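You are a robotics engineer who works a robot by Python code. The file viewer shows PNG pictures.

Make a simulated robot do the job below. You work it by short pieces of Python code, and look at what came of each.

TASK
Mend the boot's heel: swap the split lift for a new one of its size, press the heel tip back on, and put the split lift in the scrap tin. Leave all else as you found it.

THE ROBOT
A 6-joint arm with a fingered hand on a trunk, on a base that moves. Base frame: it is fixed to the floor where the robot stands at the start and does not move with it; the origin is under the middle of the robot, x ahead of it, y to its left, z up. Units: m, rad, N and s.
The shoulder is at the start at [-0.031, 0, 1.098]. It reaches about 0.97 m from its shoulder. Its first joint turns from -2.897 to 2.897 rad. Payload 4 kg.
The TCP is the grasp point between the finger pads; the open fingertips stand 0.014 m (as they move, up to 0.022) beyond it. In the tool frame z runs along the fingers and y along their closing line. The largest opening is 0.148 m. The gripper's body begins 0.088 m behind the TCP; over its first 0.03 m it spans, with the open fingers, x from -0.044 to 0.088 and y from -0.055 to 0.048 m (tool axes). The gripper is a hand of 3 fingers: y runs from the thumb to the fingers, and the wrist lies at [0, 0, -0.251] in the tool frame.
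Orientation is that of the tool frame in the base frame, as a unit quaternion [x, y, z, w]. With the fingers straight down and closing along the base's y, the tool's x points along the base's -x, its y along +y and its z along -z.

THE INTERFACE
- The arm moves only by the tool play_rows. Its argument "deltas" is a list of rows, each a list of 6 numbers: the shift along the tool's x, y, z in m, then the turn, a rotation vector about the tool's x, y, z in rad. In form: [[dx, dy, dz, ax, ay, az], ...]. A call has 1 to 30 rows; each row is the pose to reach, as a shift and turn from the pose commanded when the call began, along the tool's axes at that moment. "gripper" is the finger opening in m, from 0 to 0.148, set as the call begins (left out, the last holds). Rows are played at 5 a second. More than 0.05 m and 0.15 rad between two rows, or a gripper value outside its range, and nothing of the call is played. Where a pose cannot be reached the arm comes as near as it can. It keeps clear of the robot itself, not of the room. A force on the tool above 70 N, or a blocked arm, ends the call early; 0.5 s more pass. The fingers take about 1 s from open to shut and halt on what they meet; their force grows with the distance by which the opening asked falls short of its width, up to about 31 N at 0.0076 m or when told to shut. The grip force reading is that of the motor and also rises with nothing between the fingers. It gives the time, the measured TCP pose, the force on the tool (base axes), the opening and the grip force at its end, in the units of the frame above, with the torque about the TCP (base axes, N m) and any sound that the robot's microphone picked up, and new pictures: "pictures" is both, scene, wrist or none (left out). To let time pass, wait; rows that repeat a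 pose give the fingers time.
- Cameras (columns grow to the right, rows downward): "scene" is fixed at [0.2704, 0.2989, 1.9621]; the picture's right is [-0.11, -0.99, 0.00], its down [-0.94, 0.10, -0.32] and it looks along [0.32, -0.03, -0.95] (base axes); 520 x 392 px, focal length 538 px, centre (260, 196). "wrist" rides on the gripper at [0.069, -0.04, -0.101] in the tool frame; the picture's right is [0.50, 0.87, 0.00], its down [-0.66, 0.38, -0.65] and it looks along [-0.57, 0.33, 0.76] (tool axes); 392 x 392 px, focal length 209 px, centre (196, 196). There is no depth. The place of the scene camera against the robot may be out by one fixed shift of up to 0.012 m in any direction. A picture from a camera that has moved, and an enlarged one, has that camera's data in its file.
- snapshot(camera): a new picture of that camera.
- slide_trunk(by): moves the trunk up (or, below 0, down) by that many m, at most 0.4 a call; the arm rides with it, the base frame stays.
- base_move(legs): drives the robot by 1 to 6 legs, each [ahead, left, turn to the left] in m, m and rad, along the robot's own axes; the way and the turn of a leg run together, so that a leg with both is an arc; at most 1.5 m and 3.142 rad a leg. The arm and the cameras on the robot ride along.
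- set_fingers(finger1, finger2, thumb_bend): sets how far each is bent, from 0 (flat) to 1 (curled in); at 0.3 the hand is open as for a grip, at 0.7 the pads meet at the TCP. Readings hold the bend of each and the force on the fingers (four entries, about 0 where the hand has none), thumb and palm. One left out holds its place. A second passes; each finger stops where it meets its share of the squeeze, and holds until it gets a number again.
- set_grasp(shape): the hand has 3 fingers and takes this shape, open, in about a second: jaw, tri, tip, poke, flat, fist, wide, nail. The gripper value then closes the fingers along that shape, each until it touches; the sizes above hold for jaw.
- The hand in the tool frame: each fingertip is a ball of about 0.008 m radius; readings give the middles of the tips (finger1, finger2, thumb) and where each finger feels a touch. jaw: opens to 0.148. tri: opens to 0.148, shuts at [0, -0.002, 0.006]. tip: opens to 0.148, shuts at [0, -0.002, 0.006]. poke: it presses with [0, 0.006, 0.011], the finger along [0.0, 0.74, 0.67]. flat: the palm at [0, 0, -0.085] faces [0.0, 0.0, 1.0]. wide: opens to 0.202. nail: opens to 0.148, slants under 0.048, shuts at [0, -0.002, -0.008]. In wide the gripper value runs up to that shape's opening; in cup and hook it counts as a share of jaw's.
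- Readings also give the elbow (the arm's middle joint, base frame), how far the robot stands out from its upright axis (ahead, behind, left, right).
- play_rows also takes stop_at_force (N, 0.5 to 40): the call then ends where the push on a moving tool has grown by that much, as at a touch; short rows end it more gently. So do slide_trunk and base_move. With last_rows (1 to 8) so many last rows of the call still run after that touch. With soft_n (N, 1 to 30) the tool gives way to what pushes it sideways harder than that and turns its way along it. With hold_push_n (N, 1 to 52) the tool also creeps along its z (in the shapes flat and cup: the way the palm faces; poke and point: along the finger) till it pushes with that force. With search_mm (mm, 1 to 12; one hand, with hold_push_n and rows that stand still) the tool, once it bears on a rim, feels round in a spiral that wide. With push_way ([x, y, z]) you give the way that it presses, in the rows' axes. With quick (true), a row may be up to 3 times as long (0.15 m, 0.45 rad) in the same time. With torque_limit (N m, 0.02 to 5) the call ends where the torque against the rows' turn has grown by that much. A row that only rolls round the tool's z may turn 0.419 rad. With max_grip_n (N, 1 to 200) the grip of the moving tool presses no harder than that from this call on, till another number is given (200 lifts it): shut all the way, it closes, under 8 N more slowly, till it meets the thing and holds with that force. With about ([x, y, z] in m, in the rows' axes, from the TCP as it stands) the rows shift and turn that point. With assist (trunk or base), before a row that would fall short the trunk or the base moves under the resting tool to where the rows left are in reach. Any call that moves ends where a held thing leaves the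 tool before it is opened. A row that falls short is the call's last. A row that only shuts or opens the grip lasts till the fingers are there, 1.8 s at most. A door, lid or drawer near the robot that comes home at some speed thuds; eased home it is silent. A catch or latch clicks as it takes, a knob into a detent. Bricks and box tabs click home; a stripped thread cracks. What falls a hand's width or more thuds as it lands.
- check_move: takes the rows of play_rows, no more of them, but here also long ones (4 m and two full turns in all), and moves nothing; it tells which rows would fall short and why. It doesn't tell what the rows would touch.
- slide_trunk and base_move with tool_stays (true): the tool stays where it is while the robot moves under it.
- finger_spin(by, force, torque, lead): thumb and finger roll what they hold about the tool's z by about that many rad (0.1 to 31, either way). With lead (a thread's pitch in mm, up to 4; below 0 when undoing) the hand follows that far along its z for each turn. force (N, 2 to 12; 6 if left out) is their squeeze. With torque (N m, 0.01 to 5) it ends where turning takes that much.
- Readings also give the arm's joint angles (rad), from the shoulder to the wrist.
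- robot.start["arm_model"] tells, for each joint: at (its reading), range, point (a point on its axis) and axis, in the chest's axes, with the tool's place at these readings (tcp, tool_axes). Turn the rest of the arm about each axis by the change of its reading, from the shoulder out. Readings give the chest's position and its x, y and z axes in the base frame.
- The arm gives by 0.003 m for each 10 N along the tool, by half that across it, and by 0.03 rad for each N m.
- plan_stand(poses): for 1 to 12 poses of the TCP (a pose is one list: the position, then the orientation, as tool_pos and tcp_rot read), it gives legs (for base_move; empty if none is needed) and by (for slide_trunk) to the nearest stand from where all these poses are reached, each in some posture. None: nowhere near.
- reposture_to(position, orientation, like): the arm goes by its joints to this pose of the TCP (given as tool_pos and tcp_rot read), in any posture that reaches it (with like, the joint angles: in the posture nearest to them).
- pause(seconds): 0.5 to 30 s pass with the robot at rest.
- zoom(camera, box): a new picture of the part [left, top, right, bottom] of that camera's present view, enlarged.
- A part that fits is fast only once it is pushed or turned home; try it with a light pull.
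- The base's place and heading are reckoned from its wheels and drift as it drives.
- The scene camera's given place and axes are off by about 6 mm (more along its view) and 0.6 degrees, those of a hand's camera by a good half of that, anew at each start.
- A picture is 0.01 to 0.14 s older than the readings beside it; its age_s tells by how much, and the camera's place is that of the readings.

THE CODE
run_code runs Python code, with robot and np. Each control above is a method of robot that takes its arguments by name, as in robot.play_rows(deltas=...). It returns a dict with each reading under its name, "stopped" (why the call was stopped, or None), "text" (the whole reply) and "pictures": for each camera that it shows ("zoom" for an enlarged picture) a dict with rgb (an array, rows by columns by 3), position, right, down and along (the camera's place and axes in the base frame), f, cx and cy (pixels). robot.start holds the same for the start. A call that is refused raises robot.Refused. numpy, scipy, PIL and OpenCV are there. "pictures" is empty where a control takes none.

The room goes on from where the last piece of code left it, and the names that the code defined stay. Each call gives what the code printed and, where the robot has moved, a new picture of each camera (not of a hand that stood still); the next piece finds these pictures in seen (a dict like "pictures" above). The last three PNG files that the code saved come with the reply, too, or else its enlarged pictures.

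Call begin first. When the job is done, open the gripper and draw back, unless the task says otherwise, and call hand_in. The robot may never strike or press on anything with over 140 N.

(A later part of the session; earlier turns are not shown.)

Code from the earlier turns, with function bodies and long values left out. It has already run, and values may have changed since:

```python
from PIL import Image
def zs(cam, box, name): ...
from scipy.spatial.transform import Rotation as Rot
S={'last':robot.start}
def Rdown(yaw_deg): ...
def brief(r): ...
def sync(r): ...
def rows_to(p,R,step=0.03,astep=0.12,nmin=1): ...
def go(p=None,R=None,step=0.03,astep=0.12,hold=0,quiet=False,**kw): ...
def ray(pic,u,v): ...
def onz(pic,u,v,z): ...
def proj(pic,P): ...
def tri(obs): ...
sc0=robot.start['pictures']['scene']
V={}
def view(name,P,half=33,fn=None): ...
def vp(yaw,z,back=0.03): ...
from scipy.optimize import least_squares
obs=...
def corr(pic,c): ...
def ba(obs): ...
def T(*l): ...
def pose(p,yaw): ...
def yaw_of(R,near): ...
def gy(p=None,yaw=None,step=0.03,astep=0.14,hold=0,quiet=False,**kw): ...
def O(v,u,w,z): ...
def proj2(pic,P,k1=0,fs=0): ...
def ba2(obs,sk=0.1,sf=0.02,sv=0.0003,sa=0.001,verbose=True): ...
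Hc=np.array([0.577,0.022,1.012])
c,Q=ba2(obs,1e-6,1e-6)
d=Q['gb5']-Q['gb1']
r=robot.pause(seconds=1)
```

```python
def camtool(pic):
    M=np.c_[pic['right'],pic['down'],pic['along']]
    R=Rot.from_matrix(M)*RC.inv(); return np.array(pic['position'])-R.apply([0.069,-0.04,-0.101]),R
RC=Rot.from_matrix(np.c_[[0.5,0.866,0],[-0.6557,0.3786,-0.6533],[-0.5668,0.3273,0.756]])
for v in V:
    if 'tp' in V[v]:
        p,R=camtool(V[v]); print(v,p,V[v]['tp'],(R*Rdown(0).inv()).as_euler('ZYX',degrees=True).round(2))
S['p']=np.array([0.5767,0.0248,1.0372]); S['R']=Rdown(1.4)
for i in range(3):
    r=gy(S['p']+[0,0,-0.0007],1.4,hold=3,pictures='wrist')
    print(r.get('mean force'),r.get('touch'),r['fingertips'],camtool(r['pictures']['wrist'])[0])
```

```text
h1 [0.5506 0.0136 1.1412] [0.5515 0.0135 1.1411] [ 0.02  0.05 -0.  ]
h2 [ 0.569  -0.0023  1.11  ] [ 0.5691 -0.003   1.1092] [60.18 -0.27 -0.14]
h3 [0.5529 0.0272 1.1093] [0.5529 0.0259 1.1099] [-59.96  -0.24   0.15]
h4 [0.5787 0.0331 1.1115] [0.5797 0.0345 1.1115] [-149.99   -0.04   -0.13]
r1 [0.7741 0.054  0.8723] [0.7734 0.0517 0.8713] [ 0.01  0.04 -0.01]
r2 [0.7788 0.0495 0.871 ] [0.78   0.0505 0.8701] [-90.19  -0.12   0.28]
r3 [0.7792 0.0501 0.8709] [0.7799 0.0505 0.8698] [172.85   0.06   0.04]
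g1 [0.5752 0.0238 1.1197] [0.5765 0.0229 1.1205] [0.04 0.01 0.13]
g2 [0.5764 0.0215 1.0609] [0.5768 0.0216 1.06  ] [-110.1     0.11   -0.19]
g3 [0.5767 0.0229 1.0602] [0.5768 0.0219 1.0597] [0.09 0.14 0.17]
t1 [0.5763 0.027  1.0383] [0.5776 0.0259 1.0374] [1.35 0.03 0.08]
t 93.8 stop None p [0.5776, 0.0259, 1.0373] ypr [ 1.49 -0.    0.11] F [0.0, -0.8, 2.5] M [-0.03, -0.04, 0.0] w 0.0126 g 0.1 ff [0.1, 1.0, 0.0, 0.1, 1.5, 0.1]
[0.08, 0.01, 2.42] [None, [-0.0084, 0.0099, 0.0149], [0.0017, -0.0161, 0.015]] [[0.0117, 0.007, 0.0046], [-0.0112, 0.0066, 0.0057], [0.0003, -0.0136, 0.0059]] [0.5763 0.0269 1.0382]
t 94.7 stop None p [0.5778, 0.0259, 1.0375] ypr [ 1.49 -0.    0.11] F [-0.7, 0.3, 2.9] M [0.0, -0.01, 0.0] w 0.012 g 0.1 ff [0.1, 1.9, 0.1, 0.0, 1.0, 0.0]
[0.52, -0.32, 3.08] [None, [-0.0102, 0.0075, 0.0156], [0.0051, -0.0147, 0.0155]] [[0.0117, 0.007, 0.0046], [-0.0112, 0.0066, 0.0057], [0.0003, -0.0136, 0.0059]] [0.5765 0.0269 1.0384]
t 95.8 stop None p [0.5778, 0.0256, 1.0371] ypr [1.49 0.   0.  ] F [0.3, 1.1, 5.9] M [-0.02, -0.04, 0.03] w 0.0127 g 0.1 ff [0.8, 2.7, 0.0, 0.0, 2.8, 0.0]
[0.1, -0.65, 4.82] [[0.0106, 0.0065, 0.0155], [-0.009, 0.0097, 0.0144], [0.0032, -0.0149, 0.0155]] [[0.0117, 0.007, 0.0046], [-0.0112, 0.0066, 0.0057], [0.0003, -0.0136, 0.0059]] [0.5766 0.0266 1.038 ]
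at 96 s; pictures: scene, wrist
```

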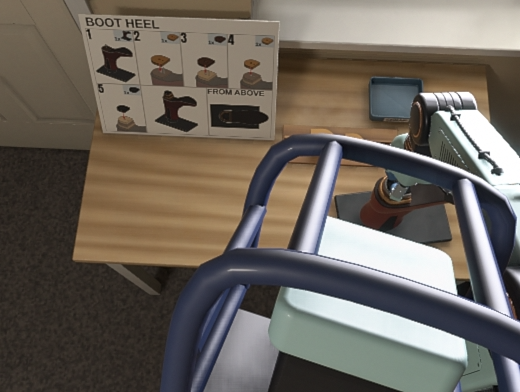

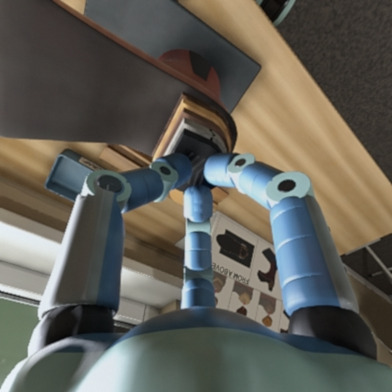

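```python
r=gy([0.5767,0.0248,1.047],1.4)
def ba3(obs,zfix,sv=0.0004,sa=0.001,verbose=False):
    names=sorted({k for o in obs.values() for k in o}); vs=list(obs)
    P0=np.array([tri([(V[v],o[k][0]/2,o[k][1]/2) for v,o in obs.items() if k in o])[0] for k in names]); nv=len(vs)
    def res(x):
        P=dict(zip(names,x[6+6*nv:].reshape(-1,3))); out=[]; E=x[6:6+6*nv].reshape(-1,6)
        for i,v in enumerate(vs):
            q=corr(V[v],x[:6]+E[i])
            for k,uv in obs[v].items(): out+=list((proj(q,P[k])[0]-np.array(uv)/2)/0.6)
        return np.r_[out,x[:3]/0.006,x[3:6]/[0.0035,0.0035,0.006],(E[:,:3]/sa).ravel(),(E[:,3:]/sv).ravel(),[(P[k][2]-z)/0.0007 for k,z in zfix.items()]]
    s=least_squares(res,np.r_[np.zeros(6+6*nv),P0.ravel()],x_scale=1e-3)
    print('cost',round(2*s.cost,1),'cal',s.x[:6], 'sd',np.sqrt(np.diag(np.linalg.inv(s.jac.T@s.jac)))[:6])
    if verbose: print(s.x[6:6+6*nv].reshape(-1,6))
    return s.x[:6],dict(zip(names,s.x[6+6*nv:].reshape(-1,3)))
ba3(obs,{})
cal,Q=ba3(obs,{'gb1':1.0225,'b1':1.0225},verbose=True)
for k in Q:
    if k[0] in 'gsl': print(k,Q[k])
r=gy(None,1.4,gripper=0.060,hold=5)
r=gy([0.5767,0.0248,1.0268],1.4,step=0.003,stop_at_force=3)
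r=gy(None,1.4,hold=2)
view('t2',Hc+[0,0,0.005],66,'a.png')
r=gy(None,1.4,gripper=0.0,max_grip_n=4,hold=10)
print(r['text'])
view('t3',Hc+[0,0,0.005],66,'b.png')
```

```text
t 96.5 stop None p [0.5761, 0.0256, 1.0478] ypr [ 1.49 -0.    0.11] F [-0.3, -0.7, 0.4] M [0.01, -0.02, 0.03] w 0.0113 g 0.0 ff [0.1, 0.1, 0.0, 0.0, 0.0, 0.1]
cost 145.1 cal [-0.0052  0.0023 -0.0004 -0.0017 -0.0019 -0.0043] sd [0.0018 0.0017 0.0039 0.0004 0.0029 0.0034]
cost 146.0 cal [-0.005   0.0023 -0.0003 -0.0017 -0.0001 -0.0063] sd [0.0018 0.0017 0.0038 0.0004 0.0006 0.0011]
[[ 0.0002  0.0002  0.0005  0.0003 -0.0001 -0.0002]
 [ 0.0001  0.0006 -0.0002  0.0002 -0.      0.0004]
 [-0.0005 -0.0005 -0.0001 -0.0004  0.0004 -0.0001]
 [ 0.0006  0.0005  0.0001  0.0004 -0.0004 -0.0001]
 [ 0.0011 -0.0007 -0.0005 -0.0006 -0.0009 -0.0002]
 [-0.0001  0.0009  0.0004  0.0008  0.0001 -0.0002]
 [-0.0003 -0.0006 -0.0003 -0.0005  0.0003  0.0001]
 [-0.0014 -0.0001  0.0007  0.0003  0.0007 -0.    ]
 [ 0.0002 -0.0002 -0.0003 -0.0002 -0.0002  0.0005]
 [ 0.     -0.0001 -0.0003 -0.0003  0.0001 -0.0002]]
gF [0.5976 0.005  1.0216]
gN [0.5568 0.0041 1.0219]
ga1 [0.5649 0.0152 1.0224]
ga5 [0.5645 0.0332 1.0221]
gb1 [0.5767 0.0125 1.0222]
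gb5 [0.5762 0.0303 1.0222]
gc1 [0.5885 0.0161 1.0224]
gc5 [0.588  0.0339 1.0224]
lH [0.7766 0.1175 0.7886]
lh [0.7785 0.1303 0.7888]
sF [0.7909 0.0598 0.7883]
sH [0.7656 0.0428 0.7885]
sN [0.7462 0.0664 0.7875]
sh [0.7675 0.0557 0.7887]
t 98.4 stop None p [0.5759, 0.0256, 1.0476] ypr [ 1.49 -0.    0.11] F [0.0, -0.2, 0.3] M [0.02, -0.01, -0.04] w 0.0583 g 0.0 ff [0.0, 0.0, 0.0, 0.0, 0.0, 0.0]
t 100.2 stop None p [0.5761, 0.0255, 1.027] ypr [ 1.49 -0.    0.11] F [-0.2, -0.2, -0.6] M [0.0, -0.01, -0.01] w 0.0583 g 0.1 ff [0.0, 0.0, 0.1, 0.1, 0.0, 0.0]
t 100.9 stop None p [0.5762, 0.0255, 1.0271] ypr [ 1.49 -0.    0.11] F [-0.5, -0.3, -0.1] M [0.02, 0.0, 0.0] w 0.0583 g 0.0 ff [0.0, 0.0, 0.0, 0.1, 0.0, 0.1]
t 103.9 stop None p [0.5764, 0.0254, 1.0269] ypr [ 1.49 -0.    0.11] F [0.6, 0.0, 0.5] M [-0.08, 0.02, 0.0] w 0.0371 g 3.5 ff [2.9, 3.8, 0.0, 0.0, 3.9, 0.1]
clock: 103.9
tool_pos: [0.5764, 0.0254, 1.0269]
tcp_rot: [-0.013, 1.0, 0.001, 0.0]
contact_force: [0.6, 0.0, 0.5]
mean force: [0.56, 0.0, 0.12]
moment: [-0.08, 0.02, 0.0]
gripper_width: 0.0371
grasp_force: 3.5
shape: jaw
bend: [0.6, 0.6, 0.6]
finger forces: [2.9, 3.8, 0.0, 0.0, 3.9, 0.1]
fingertips: [[0.0233, 0.0128, 0.0061], [-0.024, 0.0139, 0.0069], [0.0003, -0.028, 0.0061]]
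touch: [[0.0178, 0.0086, 0.0053], [-0.0191, 0.0099, 0.0062], [-0.0004, -0.0224, 0.0056]]
joint angles: [0.059, -0.178, 0.0, 2.304, 0.014, 0.862, -1.66]
elbow: [0.2889, 0.0448, 1.4735]
joints allow a turn about the tool's z of: [4.538, -1.222]
trunk travel left (down, up): [-0.25, 0.067]
robot x, y, heading: [0.2925, 0.0387, 0.005]
stands out: [0.347, 0.293, 0.358, 0.26]
chest position: [0.2325, 0.0403, 1.1028]
chest axes: [[0.988, 0.0026, -0.1542], [-0.0026, 1.0, 0.0], [0.1542, 0.0004, 0.988]]
at 104 s; pictures: scene, wrist, a.png, b.png
```

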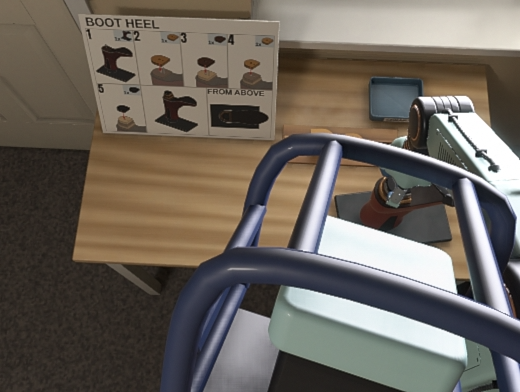

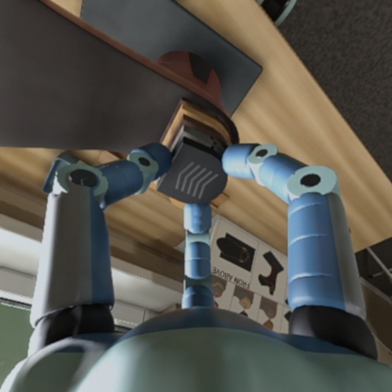

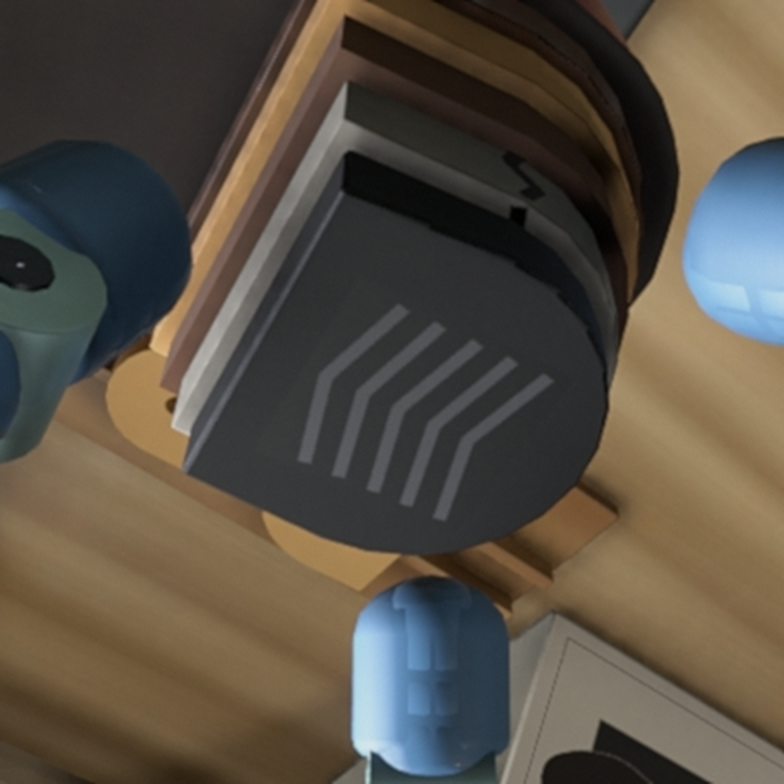

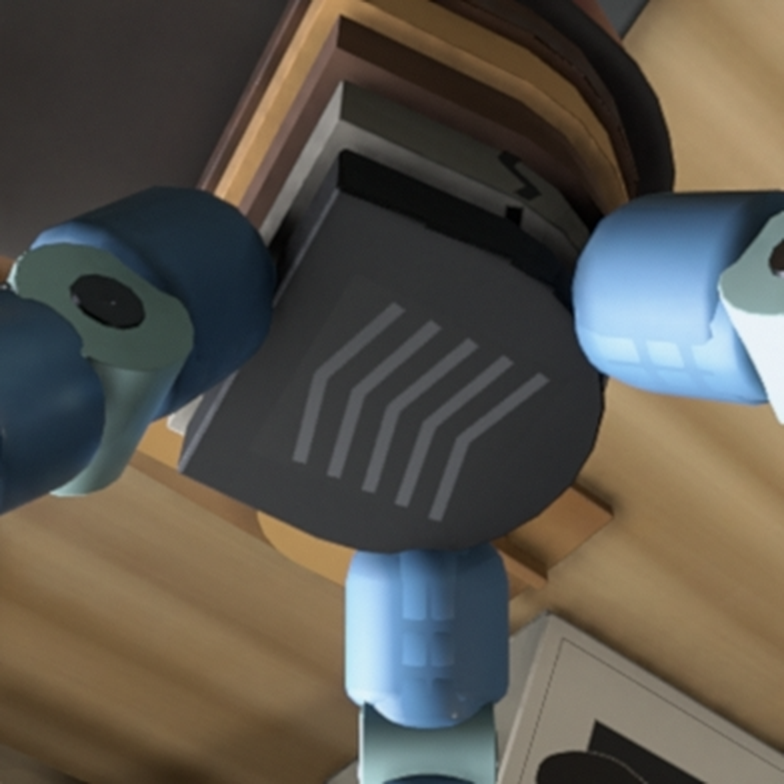

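```python
def st(r): print('   mf',r.get('mean force'),'touch',r.get('touch'),'tips',r['fingertips'], [l for l in r['text'].split('\n') if 'sound' in l or 'heard' in l or 'click' in l])
r=gy(None,1.4,gripper=0.050,hold=4)
r=gy([0.5767,0.0248,1.0256],1.4,hold=2); st(r)
r=gy(None,1.4,gripper=0.0,max_grip_n=4,hold=6); st(r)
r=gy(None,1.4,gripper=0.0,max_grip_n=20,hold=6); st(r)
view('tipgrip',Hc+[0,0,0.005],66,'a.png'); tip_cmd=S['p'].copy(); print(tip_cmd,camtool(V['tipgrip'])[0])
```

```text
t 105.7 stop None p [0.5762, 0.0255, 1.0271] ypr [ 1.49 -0.    0.11] F [0.4, 0.7, -0.3] M [0.0, -0.01, 0.0] w 0.0495 g 0.1 ff [0.0, 0.1, 0.0, 0.0, 0.0, 0.1]
t 106.4 stop None p [0.5767, 0.026, 1.0257] ypr [ 1.49 -0.    0.11] F [-0.6, -0.9, 0.4] M [0.01, -0.01, 0.03] w 0.0495 g 0.0 ff [0.0, 0.0, 0.1, 0.1, 0.0, 0.0]
   mf [0.37, 0.24, 0.05] touch None tips [[0.0281, 0.0162, 0.0057], [-0.0288, 0.0176, 0.0059], [0.0004, -0.0333, 0.006]] []
t 108.4 stop None p [0.5767, 0.0258, 1.0258] ypr [ 1.49 -0.    0.11] F [-0.3, -1.2, -0.5] M [0.01, 0.0, 0.0] w 0.0368 g 4.0 ff [3.7, 3.3, 0.0, 0.0, 4.8, 0.0]
   mf [0.03, -0.63, 0.2] touch [[0.0174, 0.0086, 0.0056], [-0.0191, 0.0102, 0.006], [0.0006, -0.022, 0.0075]] tips [[0.0218, 0.0131, 0.0063], [-0.0242, 0.0137, 0.006], [0.0005, -0.0273, 0.0061]] []
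t 109.9 stop None p [0.5767, 0.0258, 1.0253] ypr [ 1.49 -0.    0.11] F [0.2, -1.7, 0.5] M [0.0, 0.0, -0.02] w 0.0368 g 19.4 ff [17.8, 17.2, 0.1, 0.0, 19.9, 0.0]
   mf [-0.14, -0.9, -0.06] touch [[0.0173, 0.0089, 0.006], [-0.0194, 0.0106, 0.0053], [0.0, -0.0211, 0.0062]] tips [[0.0215, 0.0127, 0.0055], [-0.0229, 0.0127, 0.0051], [0.0, -0.0255, 0.0062]] []
[0.5767 0.0248 1.0256] [0.5768 0.0256 1.0242]
at 110 s; pictures: scene, wrist, a.png
```

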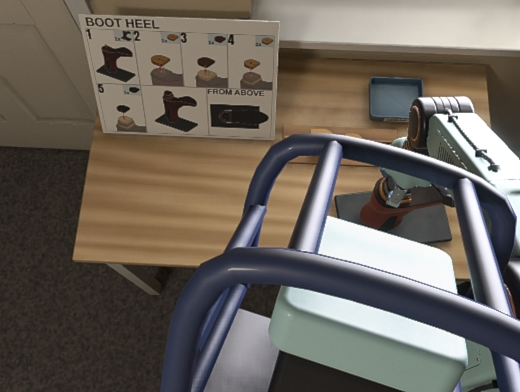

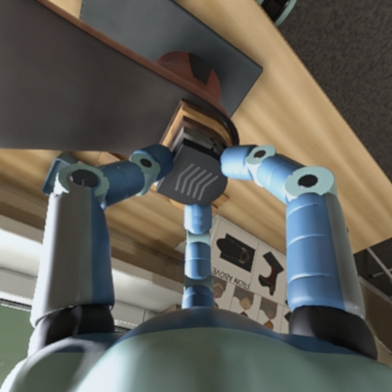

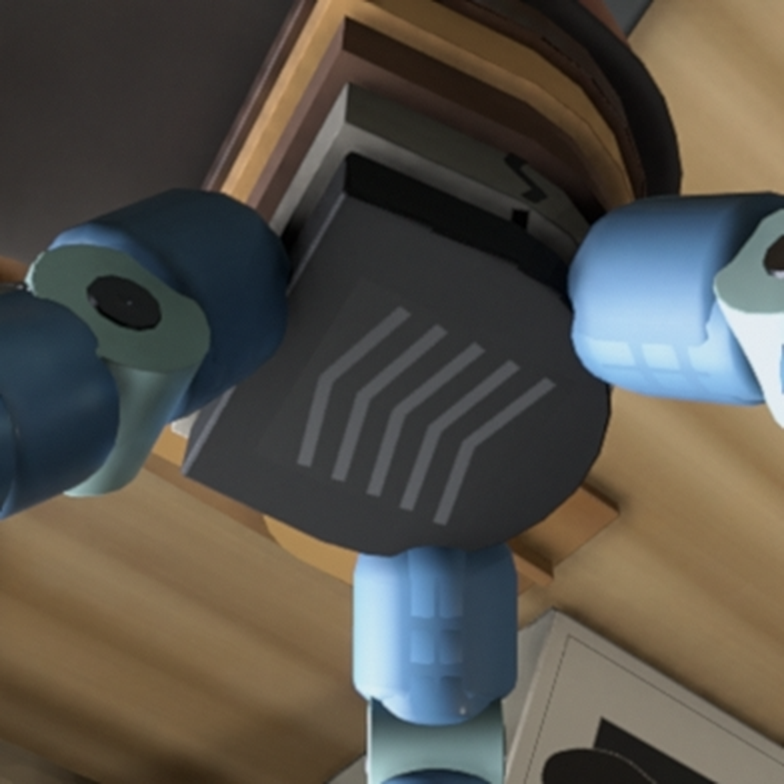

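```python
for i in range(10):
    r=gy(S['p']+[0,0,0.001],1.4,hold=2,quiet=True)
    print(i,S['p'][2].round(4),r['tool_pos'],r.get('mean force'),r['gripper_width'],r['finger forces'],r['stopped'],[l for l in r['text'].split('\n') if 'sound' in l or 'heard' in l or 'click' in l])
    if r['stopped'] or r['mean force'][2]<-25: break
st(r)
view('pull1',S['p']+[0,0,-0.012],66,'a.png')
```

```text
0 1.0266 [0.5767, 0.0257, 1.0256] [-0.2, -0.22, -0.35] 0.0367 [17.3, 17.1, 0.0, 0.0, 19.2, 0.0] None []
1 1.0276 [0.5769, 0.0263, 1.0259] [-0.44, -1.74, -5.87] 0.0362 [16.5, 16.4, 0.1, 0.0, 20.5, 0.0] None []
2 1.0286 [0.5765, 0.0247, 1.0275] [-2.52, -0.36, -8.63] 0.0361 [17.6, 16.1, 0.1, 0.1, 19.9, 0.0] None []
3 1.0296 [0.5779, 0.0245, 1.0269] [-1.68, -1.8, -8.11] 0.036 [16.7, 15.9, 0.1, 0.0, 20.9, 0.1] None []
4 1.0306 [0.5776, 0.0249, 1.0285] [-1.38, -0.69, -10.78] 0.036 [16.0, 16.9, 0.1, 0.0, 20.2, 0.0] None []
5 1.0316 [0.5771, 0.0247, 1.0297] [-1.27, -0.3, -10.8] 0.036 [16.2, 17.1, 0.0, 0.0, 19.9, 0.0] None []
6 1.0326 [0.5761, 0.0254, 1.0338] [-0.78, -0.13, -0.83] 0.0362 [17.1, 18.8, 0.1, 0.0, 21.3, 0.1] None ['heard: pop']
7 1.0336 [0.5761, 0.0254, 1.0338] [0.03, 0.25, 0.74] 0.0362 [16.9, 18.9, 0.1, 0.0, 21.3, 0.0] None []
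8 1.0346 [0.5768, 0.0235, 1.0353] [-0.19, 0.99, 0.02] 0.0362 [16.8, 18.6, 0.0, 0.1, 21.1, 0.1] None []
9 1.0356 [0.5759, 0.0256, 1.0356] [-0.22, -0.11, 0.13] 0.0362 [16.9, 18.7, 0.0, 0.0, 21.1, 0.0] None []
   mf [-0.22, -0.11, 0.13] touch [[0.0179, 0.0093, 0.0052], [-0.0183, 0.01, 0.005], [0.0005, -0.0219, 0.0061]] tips [[0.0212, 0.0127, 0.005], [-0.0216, 0.0119, 0.0046], [-0.0003, -0.0264, 0.0062]] []
at 118 s; pictures: scene, wrist, a.png
```

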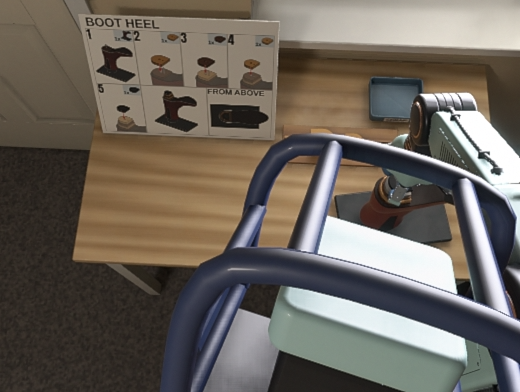

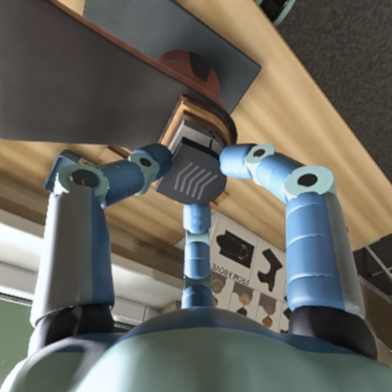

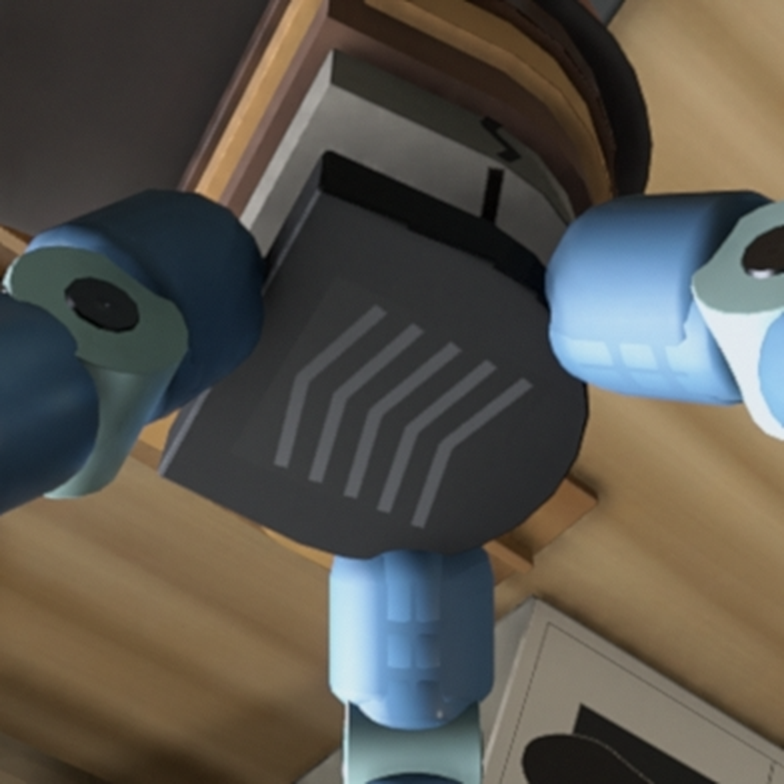

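```python
r=gy([0.5767,0.0248,1.07],1.4,step=0.005,hold=1); st(r)
inhand_tip=robot.zoom(camera='wrist',box=[131,115,263,247])['pictures']['zoom']
r=gy([0.60,0.04,1.085],1.4,hold=3)
view('e1',np.array([0.5767,0.024,1.014]),45,'a.png')
zs('scene',[355,155,441,220],'b.png');
```

```text
t 119.8 stop None p [0.5762, 0.0249, 1.0692] ypr [ 1.38 -0.    0.23] F [0.0, -0.1, 0.1] M [0.0, 0.02, 0.02] w 0.036 g 20.0 ff [16.9, 17.9, 0.1, 0.0, 21.8, 0.0]
   mf None touch [[0.0178, 0.0072, 0.006], [-0.0173, 0.0094, 0.0042], [0.0004, -0.0225, 0.0059]] tips [[0.0217, 0.0114, 0.0062], [-0.0216, 0.0119, 0.0046], [-0.0003, -0.0264, 0.0062]] []
t 120.8 stop None p [0.5998, 0.0413, 1.0848] ypr [1.38 0.11 0.23] F [-0.2, 0.5, 0.1] M [-0.02, -0.02, 0.02] w 0.036 g 20.3 ff [16.5, 18.8, 0.0, 0.0, 22.5, 0.0]
at 121 s; pictures: scene, wrist, a.png, b.png
```

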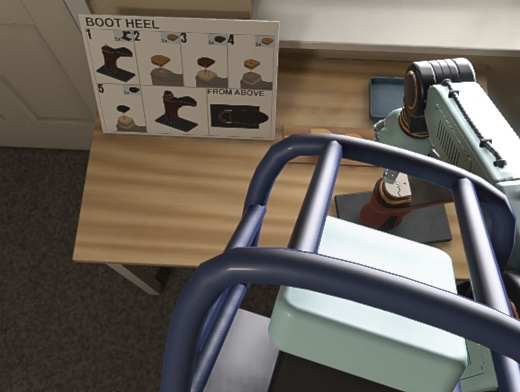

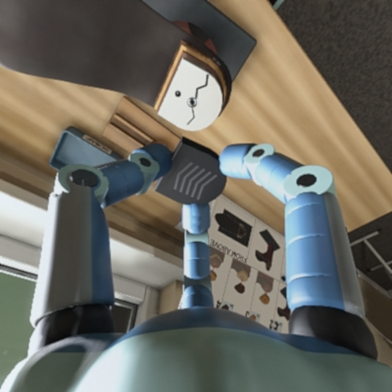

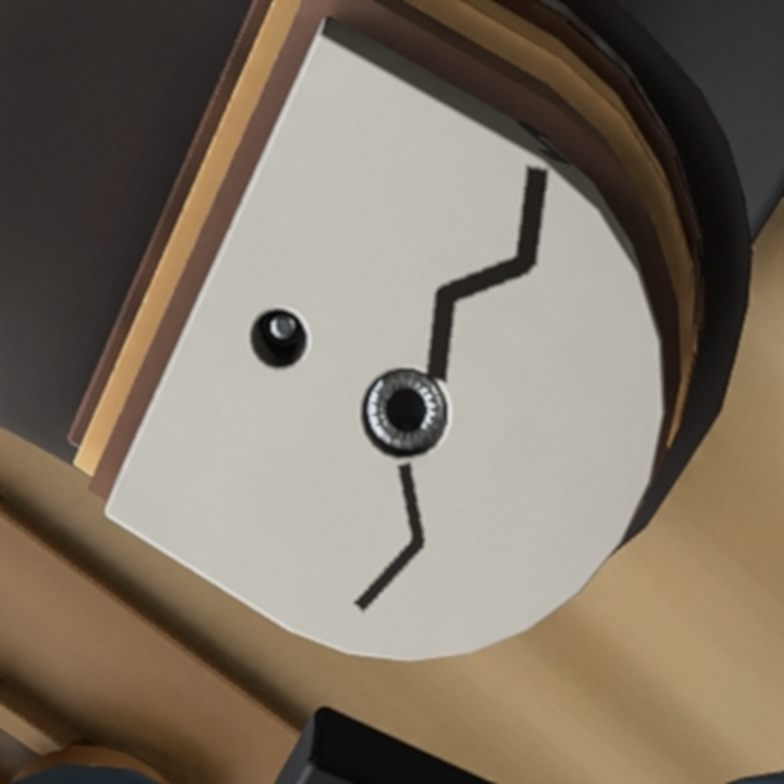

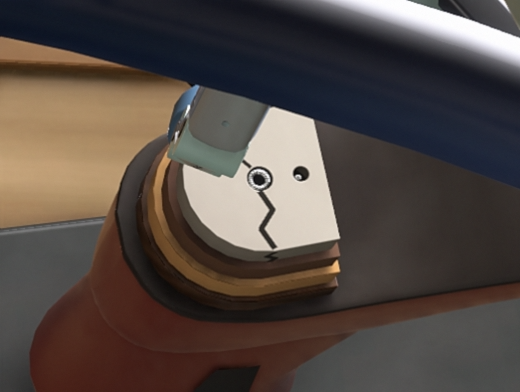

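```python
r=gy([0.62,0.12,1.17],1.4)
Rs=Rot.from_euler('x',100,degrees=True)*Rdown(1.4)
print(Rs.apply([0,0,1]))
ps=np.array([0.68,0.36,1.22])
print(proj(sc0,ps))
print(robot.check_move(deltas=rows_to(ps,Rs,astep=0.1))['text'])
# card top height estimate
print([onz(sc0,u,v,0.765) for u,v in [(103,133),(275,140)]],[onz(sc0,279,20,z) for z in (0.95,1.0,1.05)])
```

```text
t 122.1 stop None p [0.6195, 0.1211, 1.1706] ypr [ 1.38 -0.    0.11] F [-0.4, 0.2, 0.5] M [0.0, -0.01, 0.02] w 0.0364 g 20.1 ff [16.9, 18.7, 0.0, 0.0, 22.5, 0.1]
[0.     0.9848 0.1736]
[[191.6388 103.4559]]
every row is in reach
fingertips at the last pose, as now bent (base frame): [[0.659, 0.364, 1.232], [0.703, 0.362, 1.234], [0.681, 0.37, 1.195]]
[array([0.874 , 0.6181, 0.765 ]), array([0.8095, 0.2029, 0.765 ])] [array([1.0156, 0.1743, 0.95  ]), array([0.9787, 0.1805, 1.    ]), array([0.9419, 0.1866, 1.05  ])]
at 122 s; pictures: scene, wrist
```

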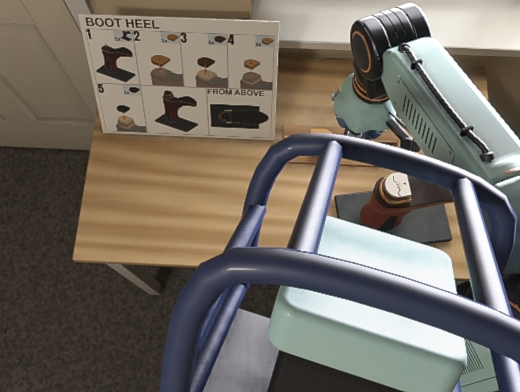

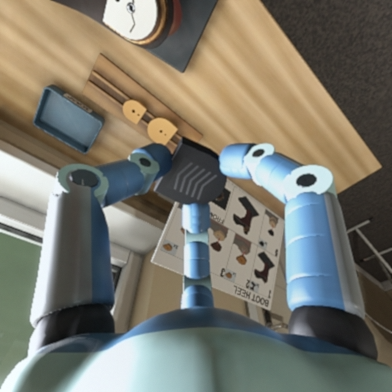

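```python
ps=np.array([0.67,0.36,1.25])
r=go(ps,Rs,astep=0.09,hold=2); print(r['joint angles'],r['elbow'])
u,v=proj(sc0,ps)[0]
side=zs('scene',[int(u-43),int(v-33),int(u+43),int(v+32)],'a.png'); print(side['f'], (ps-side['position'])@side['along'])
```

```text
t 126.6 stop None p [0.6703, 0.3594, 1.2503] ypr [ -0.29  -1.44 100.3 ] F [0.6, 0.0, 0.2] M [-0.01, -0.03, -0.02] w 0.0371 g 20.5 ff [17.7, 17.9, 0.0, 0.0, 22.4, 0.1]
[-0.182, 0.182, 0.0, 2.087, 1.808, 1.567, -2.466] [0.4189, 0.0594, 1.4394]
3247.6 0.7994691899999999
at 127 s; pictures: scene, wrist, a.png
```

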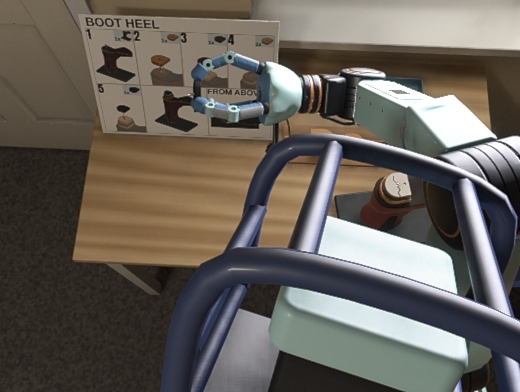

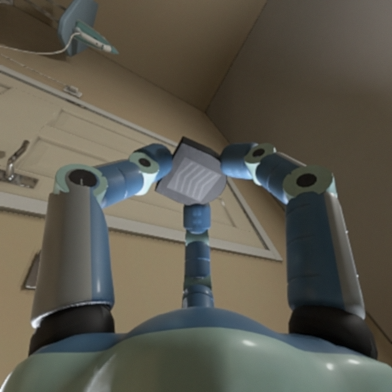

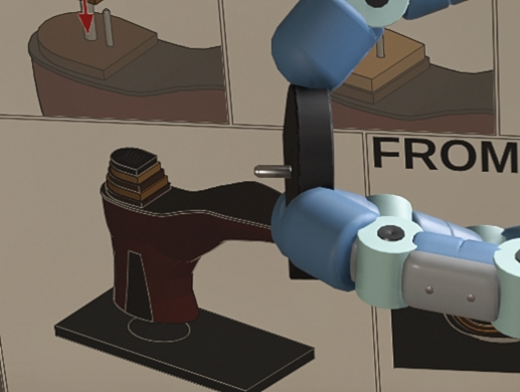

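```python
r=go([0.62,0.12,1.19],Rdown(1.4),astep=0.09); S['yaw']=1.4; print(r['joint angles'])
r=gy([0.78,0.02,1.13],-8)
r=gy([0.79,0.02,0.89],-8,hold=3)
view('k1',np.array([0.76,-0.02,0.775]),70,'a.png')
r=gy([0.80,-0.04,0.89],-98,hold=3)
view('k2',np.array([0.76,-0.02,0.775]),70,'b.png')
Image.fromarray(V['k2']['full']['rgb']).resize((784,784),Image.LANCZOS).save('c.png')
```

```text
t 131.0 stop None p [0.6201, 0.1194, 1.1892] ypr [ 1.26 -0.11 -0.  ] F [0.0, 0.4, -0.8] M [-0.01, -0.02, -0.02] w 0.037 g 20.1 ff [18.1, 17.3, 0.0, 0.1, 22.5, 0.0]
[-0.255, -0.197, 0.0, 1.824, -0.038, 1.363, -1.332]
t 132.8 stop None p [0.7815, 0.0196, 1.1273] ypr [-8.26  0.22 -0.13] F [1.0, -0.2, -0.7] M [-0.04, -0.03, 0.02] w 0.037 g 19.7 ff [18.0, 17.0, 0.1, 0.0, 22.3, 0.0]
t 135.3 stop None p [0.7897, 0.0189, 0.8893] ypr [-8.15  0.11 -0.12] F [-0.4, -1.1, -0.5] M [0.0, 0.01, 0.01] w 0.037 g 19.8 ff [18.0, 17.2, 0.0, 0.1, 22.1, 0.0]
t 138.4 stop None p [0.8, -0.0403, 0.8892] ypr [-98.03   0.     0.  ] F [0.3, 0.1, -0.1] M [0.02, -0.02, -0.01] w 0.0363 g 20.0 ff [17.3, 17.6, 0.1, 0.1, 21.0, 0.0]
at 138 s; pictures: scene, wrist, a.png, b.png, c.png
```

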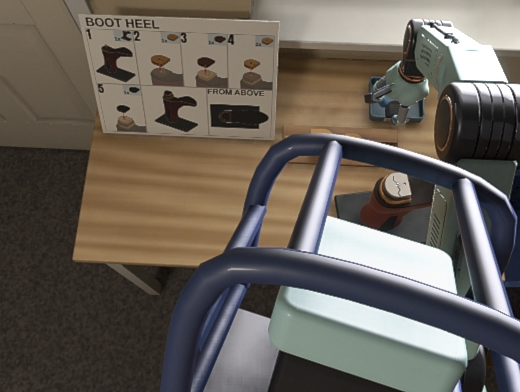

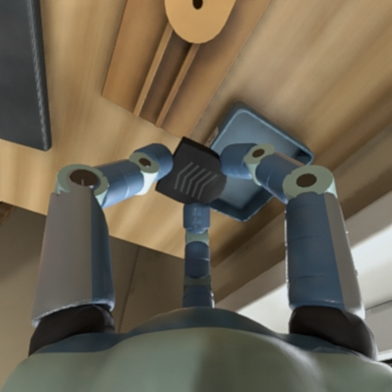

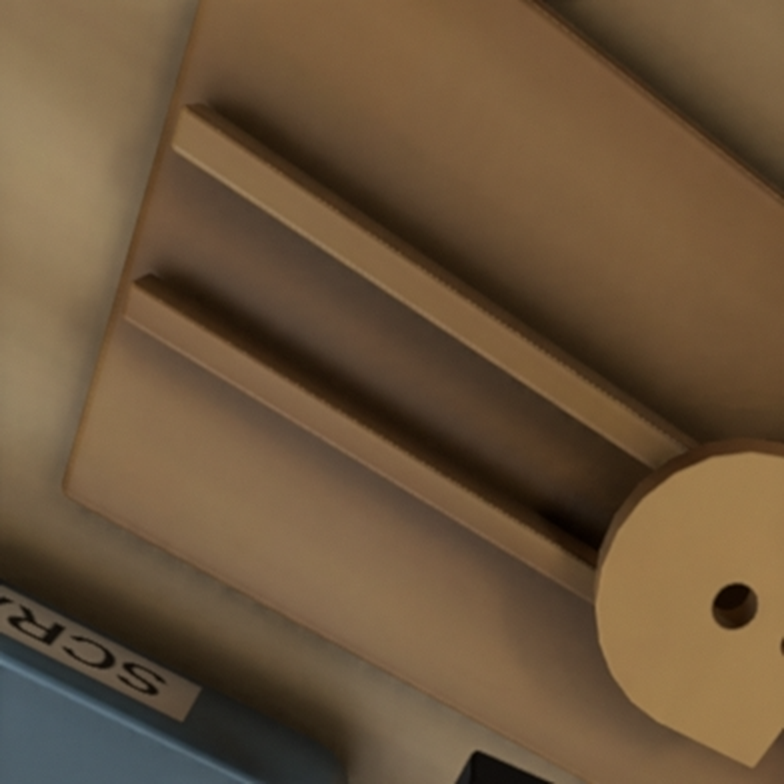

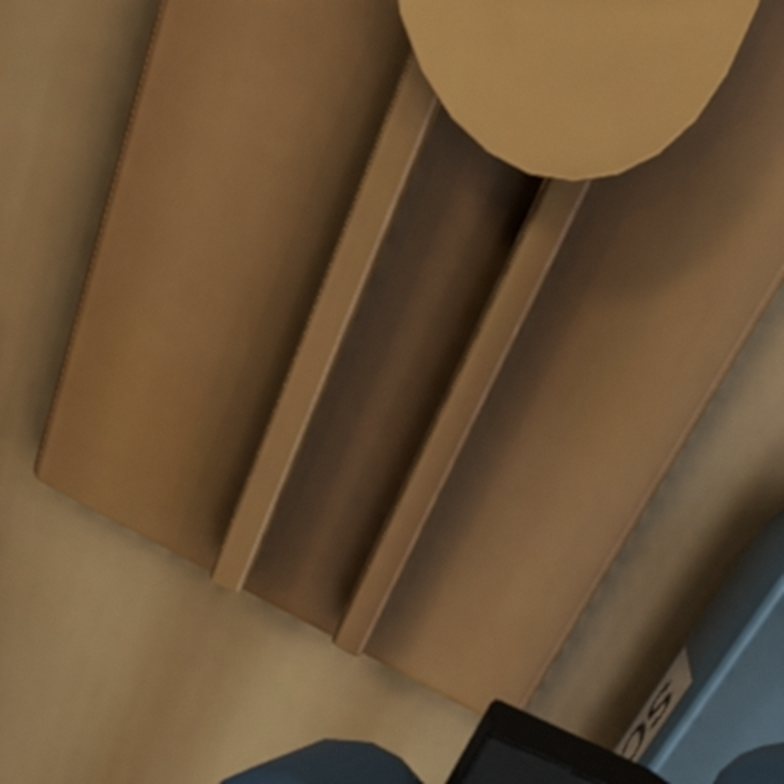

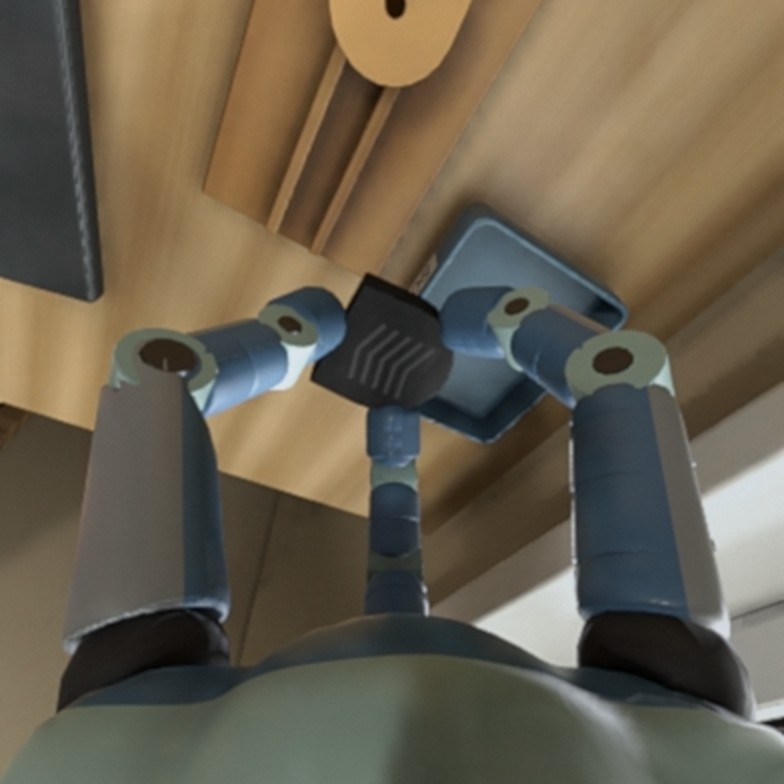

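```python
print('near rail outer',T(('k1',184,110),('k2',213,577)))
print('near rail inner',T(('k1',173,147),('k2',239,591)))
print('far rail inner',T(('k1',133,283),('k2',334,642)))
print('far rail outer',T(('k1',125,316),('k2',359,656)))
print('small hole',O('k1',735,606,0.7885))
for z in (0.7785,):
    a=O('k1',173,147,z); b=O('k1',133,283,z); c2=O('k1',653,468,z); d=O('k1',597,567,z); print(a,b,c2,d,'mid',(a+b)/2, np.degrees(np.arctan2(*(c2-a)[1::-1])))
    print(O('k2',239,591,z),O('k2',334,642,z),O('k2',438,100,z))
print('board corners',[ (z,O('k1',64,492,z),O('k2',36,472,z)) for z in (0.7635,0.7685)])
f=corr(V['k2']['full'],cal)
print('tin rim',[onz(f,u/2,v/2,0.79) for u,v in [(482,215),(628,315),(490,442)]])
Image.fromarray(V['k1']['full']['rgb']).resize((784,784),Image.LANCZOS).save('a.png')
```

```text
near rail outer (array([ 0.7352, -0.0602,  0.7771]), array([-0.,  0.,  0.,  0.]))
near rail inner (array([ 0.7401, -0.0611,  0.7767]), array([-0.3,  0.2, -0.1, -0.3]))
far rail inner (array([ 0.7589, -0.064 ,  0.7766]), array([-0.5,  0.3, -0.2, -0.4]))
far rail outer (array([ 0.7639, -0.0647,  0.7766]), array([-1.2,  0.7, -0.4, -1.1]))
small hole [0.7644 0.0419 0.7885]
[ 0.7398 -0.0606  0.7785] [ 0.7584 -0.0635  0.7785] [0.752  0.0213 0.7785] [0.7701 0.0189 0.7785] mid [ 0.7491 -0.062   0.7785] 81.46434974947664
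[ 0.7403 -0.0604  0.7785] [ 0.7591 -0.0633  0.7785] [0.7526 0.021  0.7785]
board corners [(0.7635, array([ 0.7981, -0.0736,  0.7635]), array([ 0.6993, -0.0592,  0.7635])), (0.7685, array([ 0.7963, -0.0723,  0.7685]), array([ 0.7007, -0.0572,  0.7685]))]
tin rim [array([ 0.8313, -0.01  ,  0.79  ]), array([ 0.9351, -0.027 ,  0.79  ]), array([ 0.9177, -0.1481,  0.79  ])]
at 138 s; pictures: a.png
```

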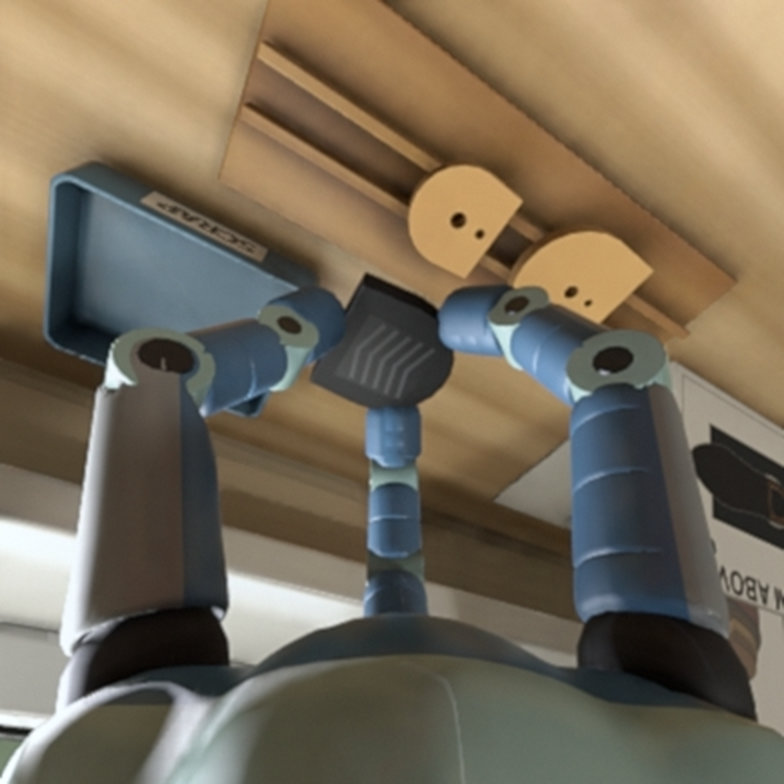

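```python
rd=np.array([np.cos(np.radians(81.5)),np.sin(np.radians(81.5)),0]); rend=np.array([0.7495,-0.0625,0])
park=rend+rd*0.026
r=gy(park+[0,0,0.86],-8.5)
r=gy(park+[0,0,0.805],-8.5,step=0.012,hold=2)
view('k3',park+[0,0,0.79],80,'a.png')
r=gy(park+[0,0,0.783],-8.5,step=0.001,stop_at_force=2.0); st(r)
r=robot.pause(seconds=0.6); S['last']=r; st(r)
view('k4',park+[0,0,0.78],80,'b.png')
```

```text
t 141.3 stop None p [0.7542, -0.0378, 0.8591] ypr [-8.49 -0.23  0.02] F [-0.1, -0.1, 0.2] M [-0.01, 0.03, 0.03] w 0.0362 g 20.5 ff [17.9, 17.0, 0.1, 0.1, 20.7, 0.0]
t 142.8 stop None p [0.7529, -0.0362, 0.805] ypr [-8.6  -0.11  0.01] F [-0.6, -0.4, 0.4] M [-0.03, 0.01, 0.03] w 0.0362 g 20.0 ff [17.8, 17.0, 0.1, 0.0, 20.7, 0.1]
t 146.8 stop stopped in row 17: the force on the tool changed by as much as was asked; the commanded pose now lies on the row's line, as far along as the tool got p [0.7542, -0.0361, 0.7908] ypr [-8.6  -0.11  0.01] F [-1.1, 1.2, 0.8] M [-0.01, -0.03, 0.0] w 0.0365 g 20.1 ff [18.1, 17.3, 0.0, 0.0, 21.6, 0.1]
   mf None touch [[0.0184, 0.0083, 0.0058], [-0.0186, 0.0093, 0.0041], [0.0, -0.0224, 0.0066]] tips [[0.022, 0.0107, 0.0062], [-0.0215, 0.012, 0.0057], [-0.0003, -0.0264, 0.0062]] []
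   mf [0.09, -0.17, 0.81] touch [[0.018, 0.0081, 0.0056], [-0.0192, 0.0095, 0.0054], [-0.0002, -0.0226, 0.0069]] tips [[0.022, 0.0107, 0.0062], [-0.0215, 0.012, 0.0057], [-0.0003, -0.0264, 0.0062]] []
at 147 s; pictures: scene, wrist, a.png, b.png
```

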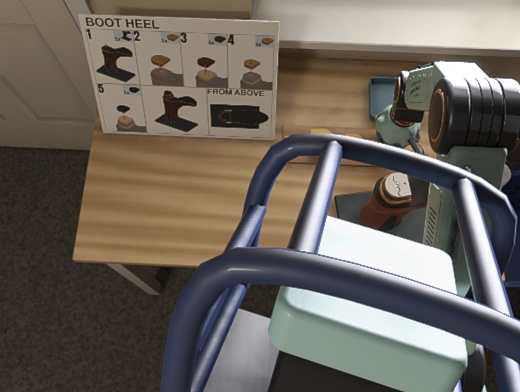

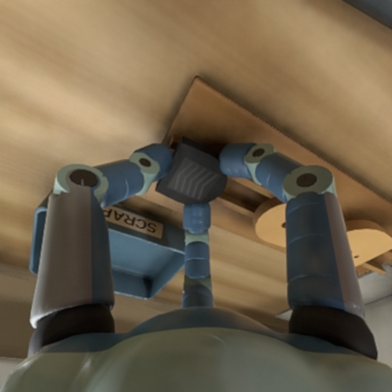

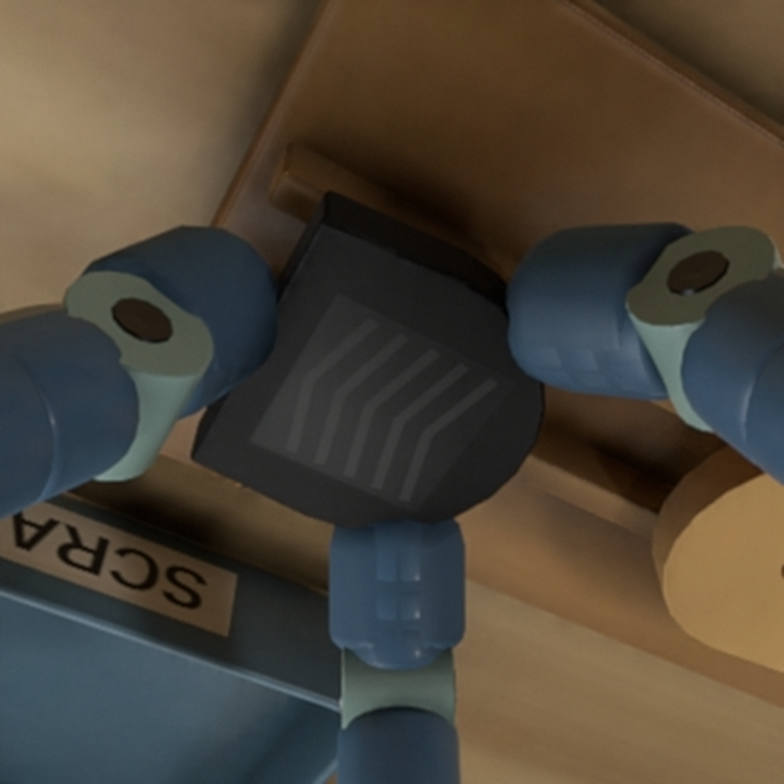

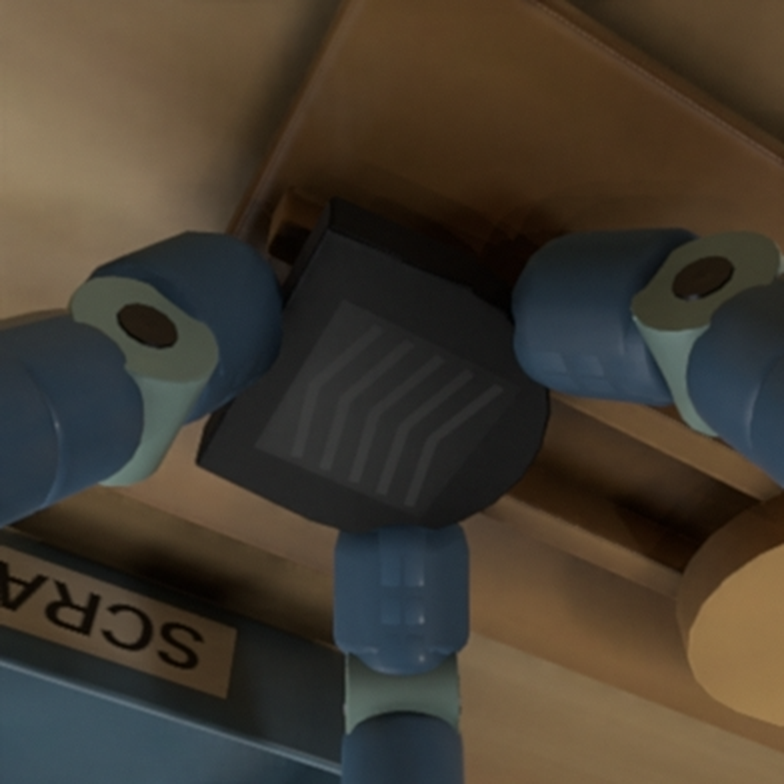

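```python
print('rail corner',T(('k1',184,110),('k2',213,577),('k3',291,146),('k4',289,191)))
print('rail corner',T(('k2',213,577),('k4',289,191)), O('k4',289,191,0.777),O('k4',289,191,0.7795))
def intool(v,u,w,zt):
    q=corr(V[v],cal); p,R=camtool(V[v]); o,d=ray(q,u/2,w/2); o=R.inv().apply(o-p); d=R.inv().apply(d); return o+d*(zt-o[2])/d[2]
print('tip corner top in tool',intool('k4',330,231,0.003),intool('k4',333,198,0.011),'orig',intool('tipgrip',346,196,0.003),intool('tipgrip',349,154,0.011))
print(camtool(V['k4'])[0])
p=robot.zoom(camera='wrist',box=[140,110,206,176])['pictures']['zoom']
im=(np.clip(p['rgb']/255.0*1.6,0,1)**0.6*255).astype(np.uint8); Image.fromarray(im).resize((784,784),Image.LANCZOS).save('a.png')
p=robot.zoom(camera='wrist',box=[200,160,290,250])['pictures']['zoom']
im=(np.clip(p['rgb']/255.0*1.6,0,1)**0.6*255).astype(np.uint8); Image.fromarray(im).resize((784,784),Image.LANCZOS).save('b.png')
```

```text
rail corner (array([ 0.7343, -0.0612,  0.772 ]), array([ 1.2, -5.8,  0.2, -3.3, -2.2,  7.2, -4. , -2.5]))
rail corner (array([ 0.7343, -0.0608,  0.7741]), array([-1. , -2.4, -3.1,  1.4])) [ 0.7322 -0.0604  0.777 ] [ 0.7311 -0.0606  0.7795]
tip corner top in tool [ 0.0203 -0.0224  0.003 ] [ 0.0205 -0.0225  0.011 ] orig [ 0.0195 -0.0214  0.003 ] [ 0.0199 -0.0217  0.011 ]
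[ 0.7533 -0.0362  0.7913]
at 147 s; pictures: a.png, b.png
```

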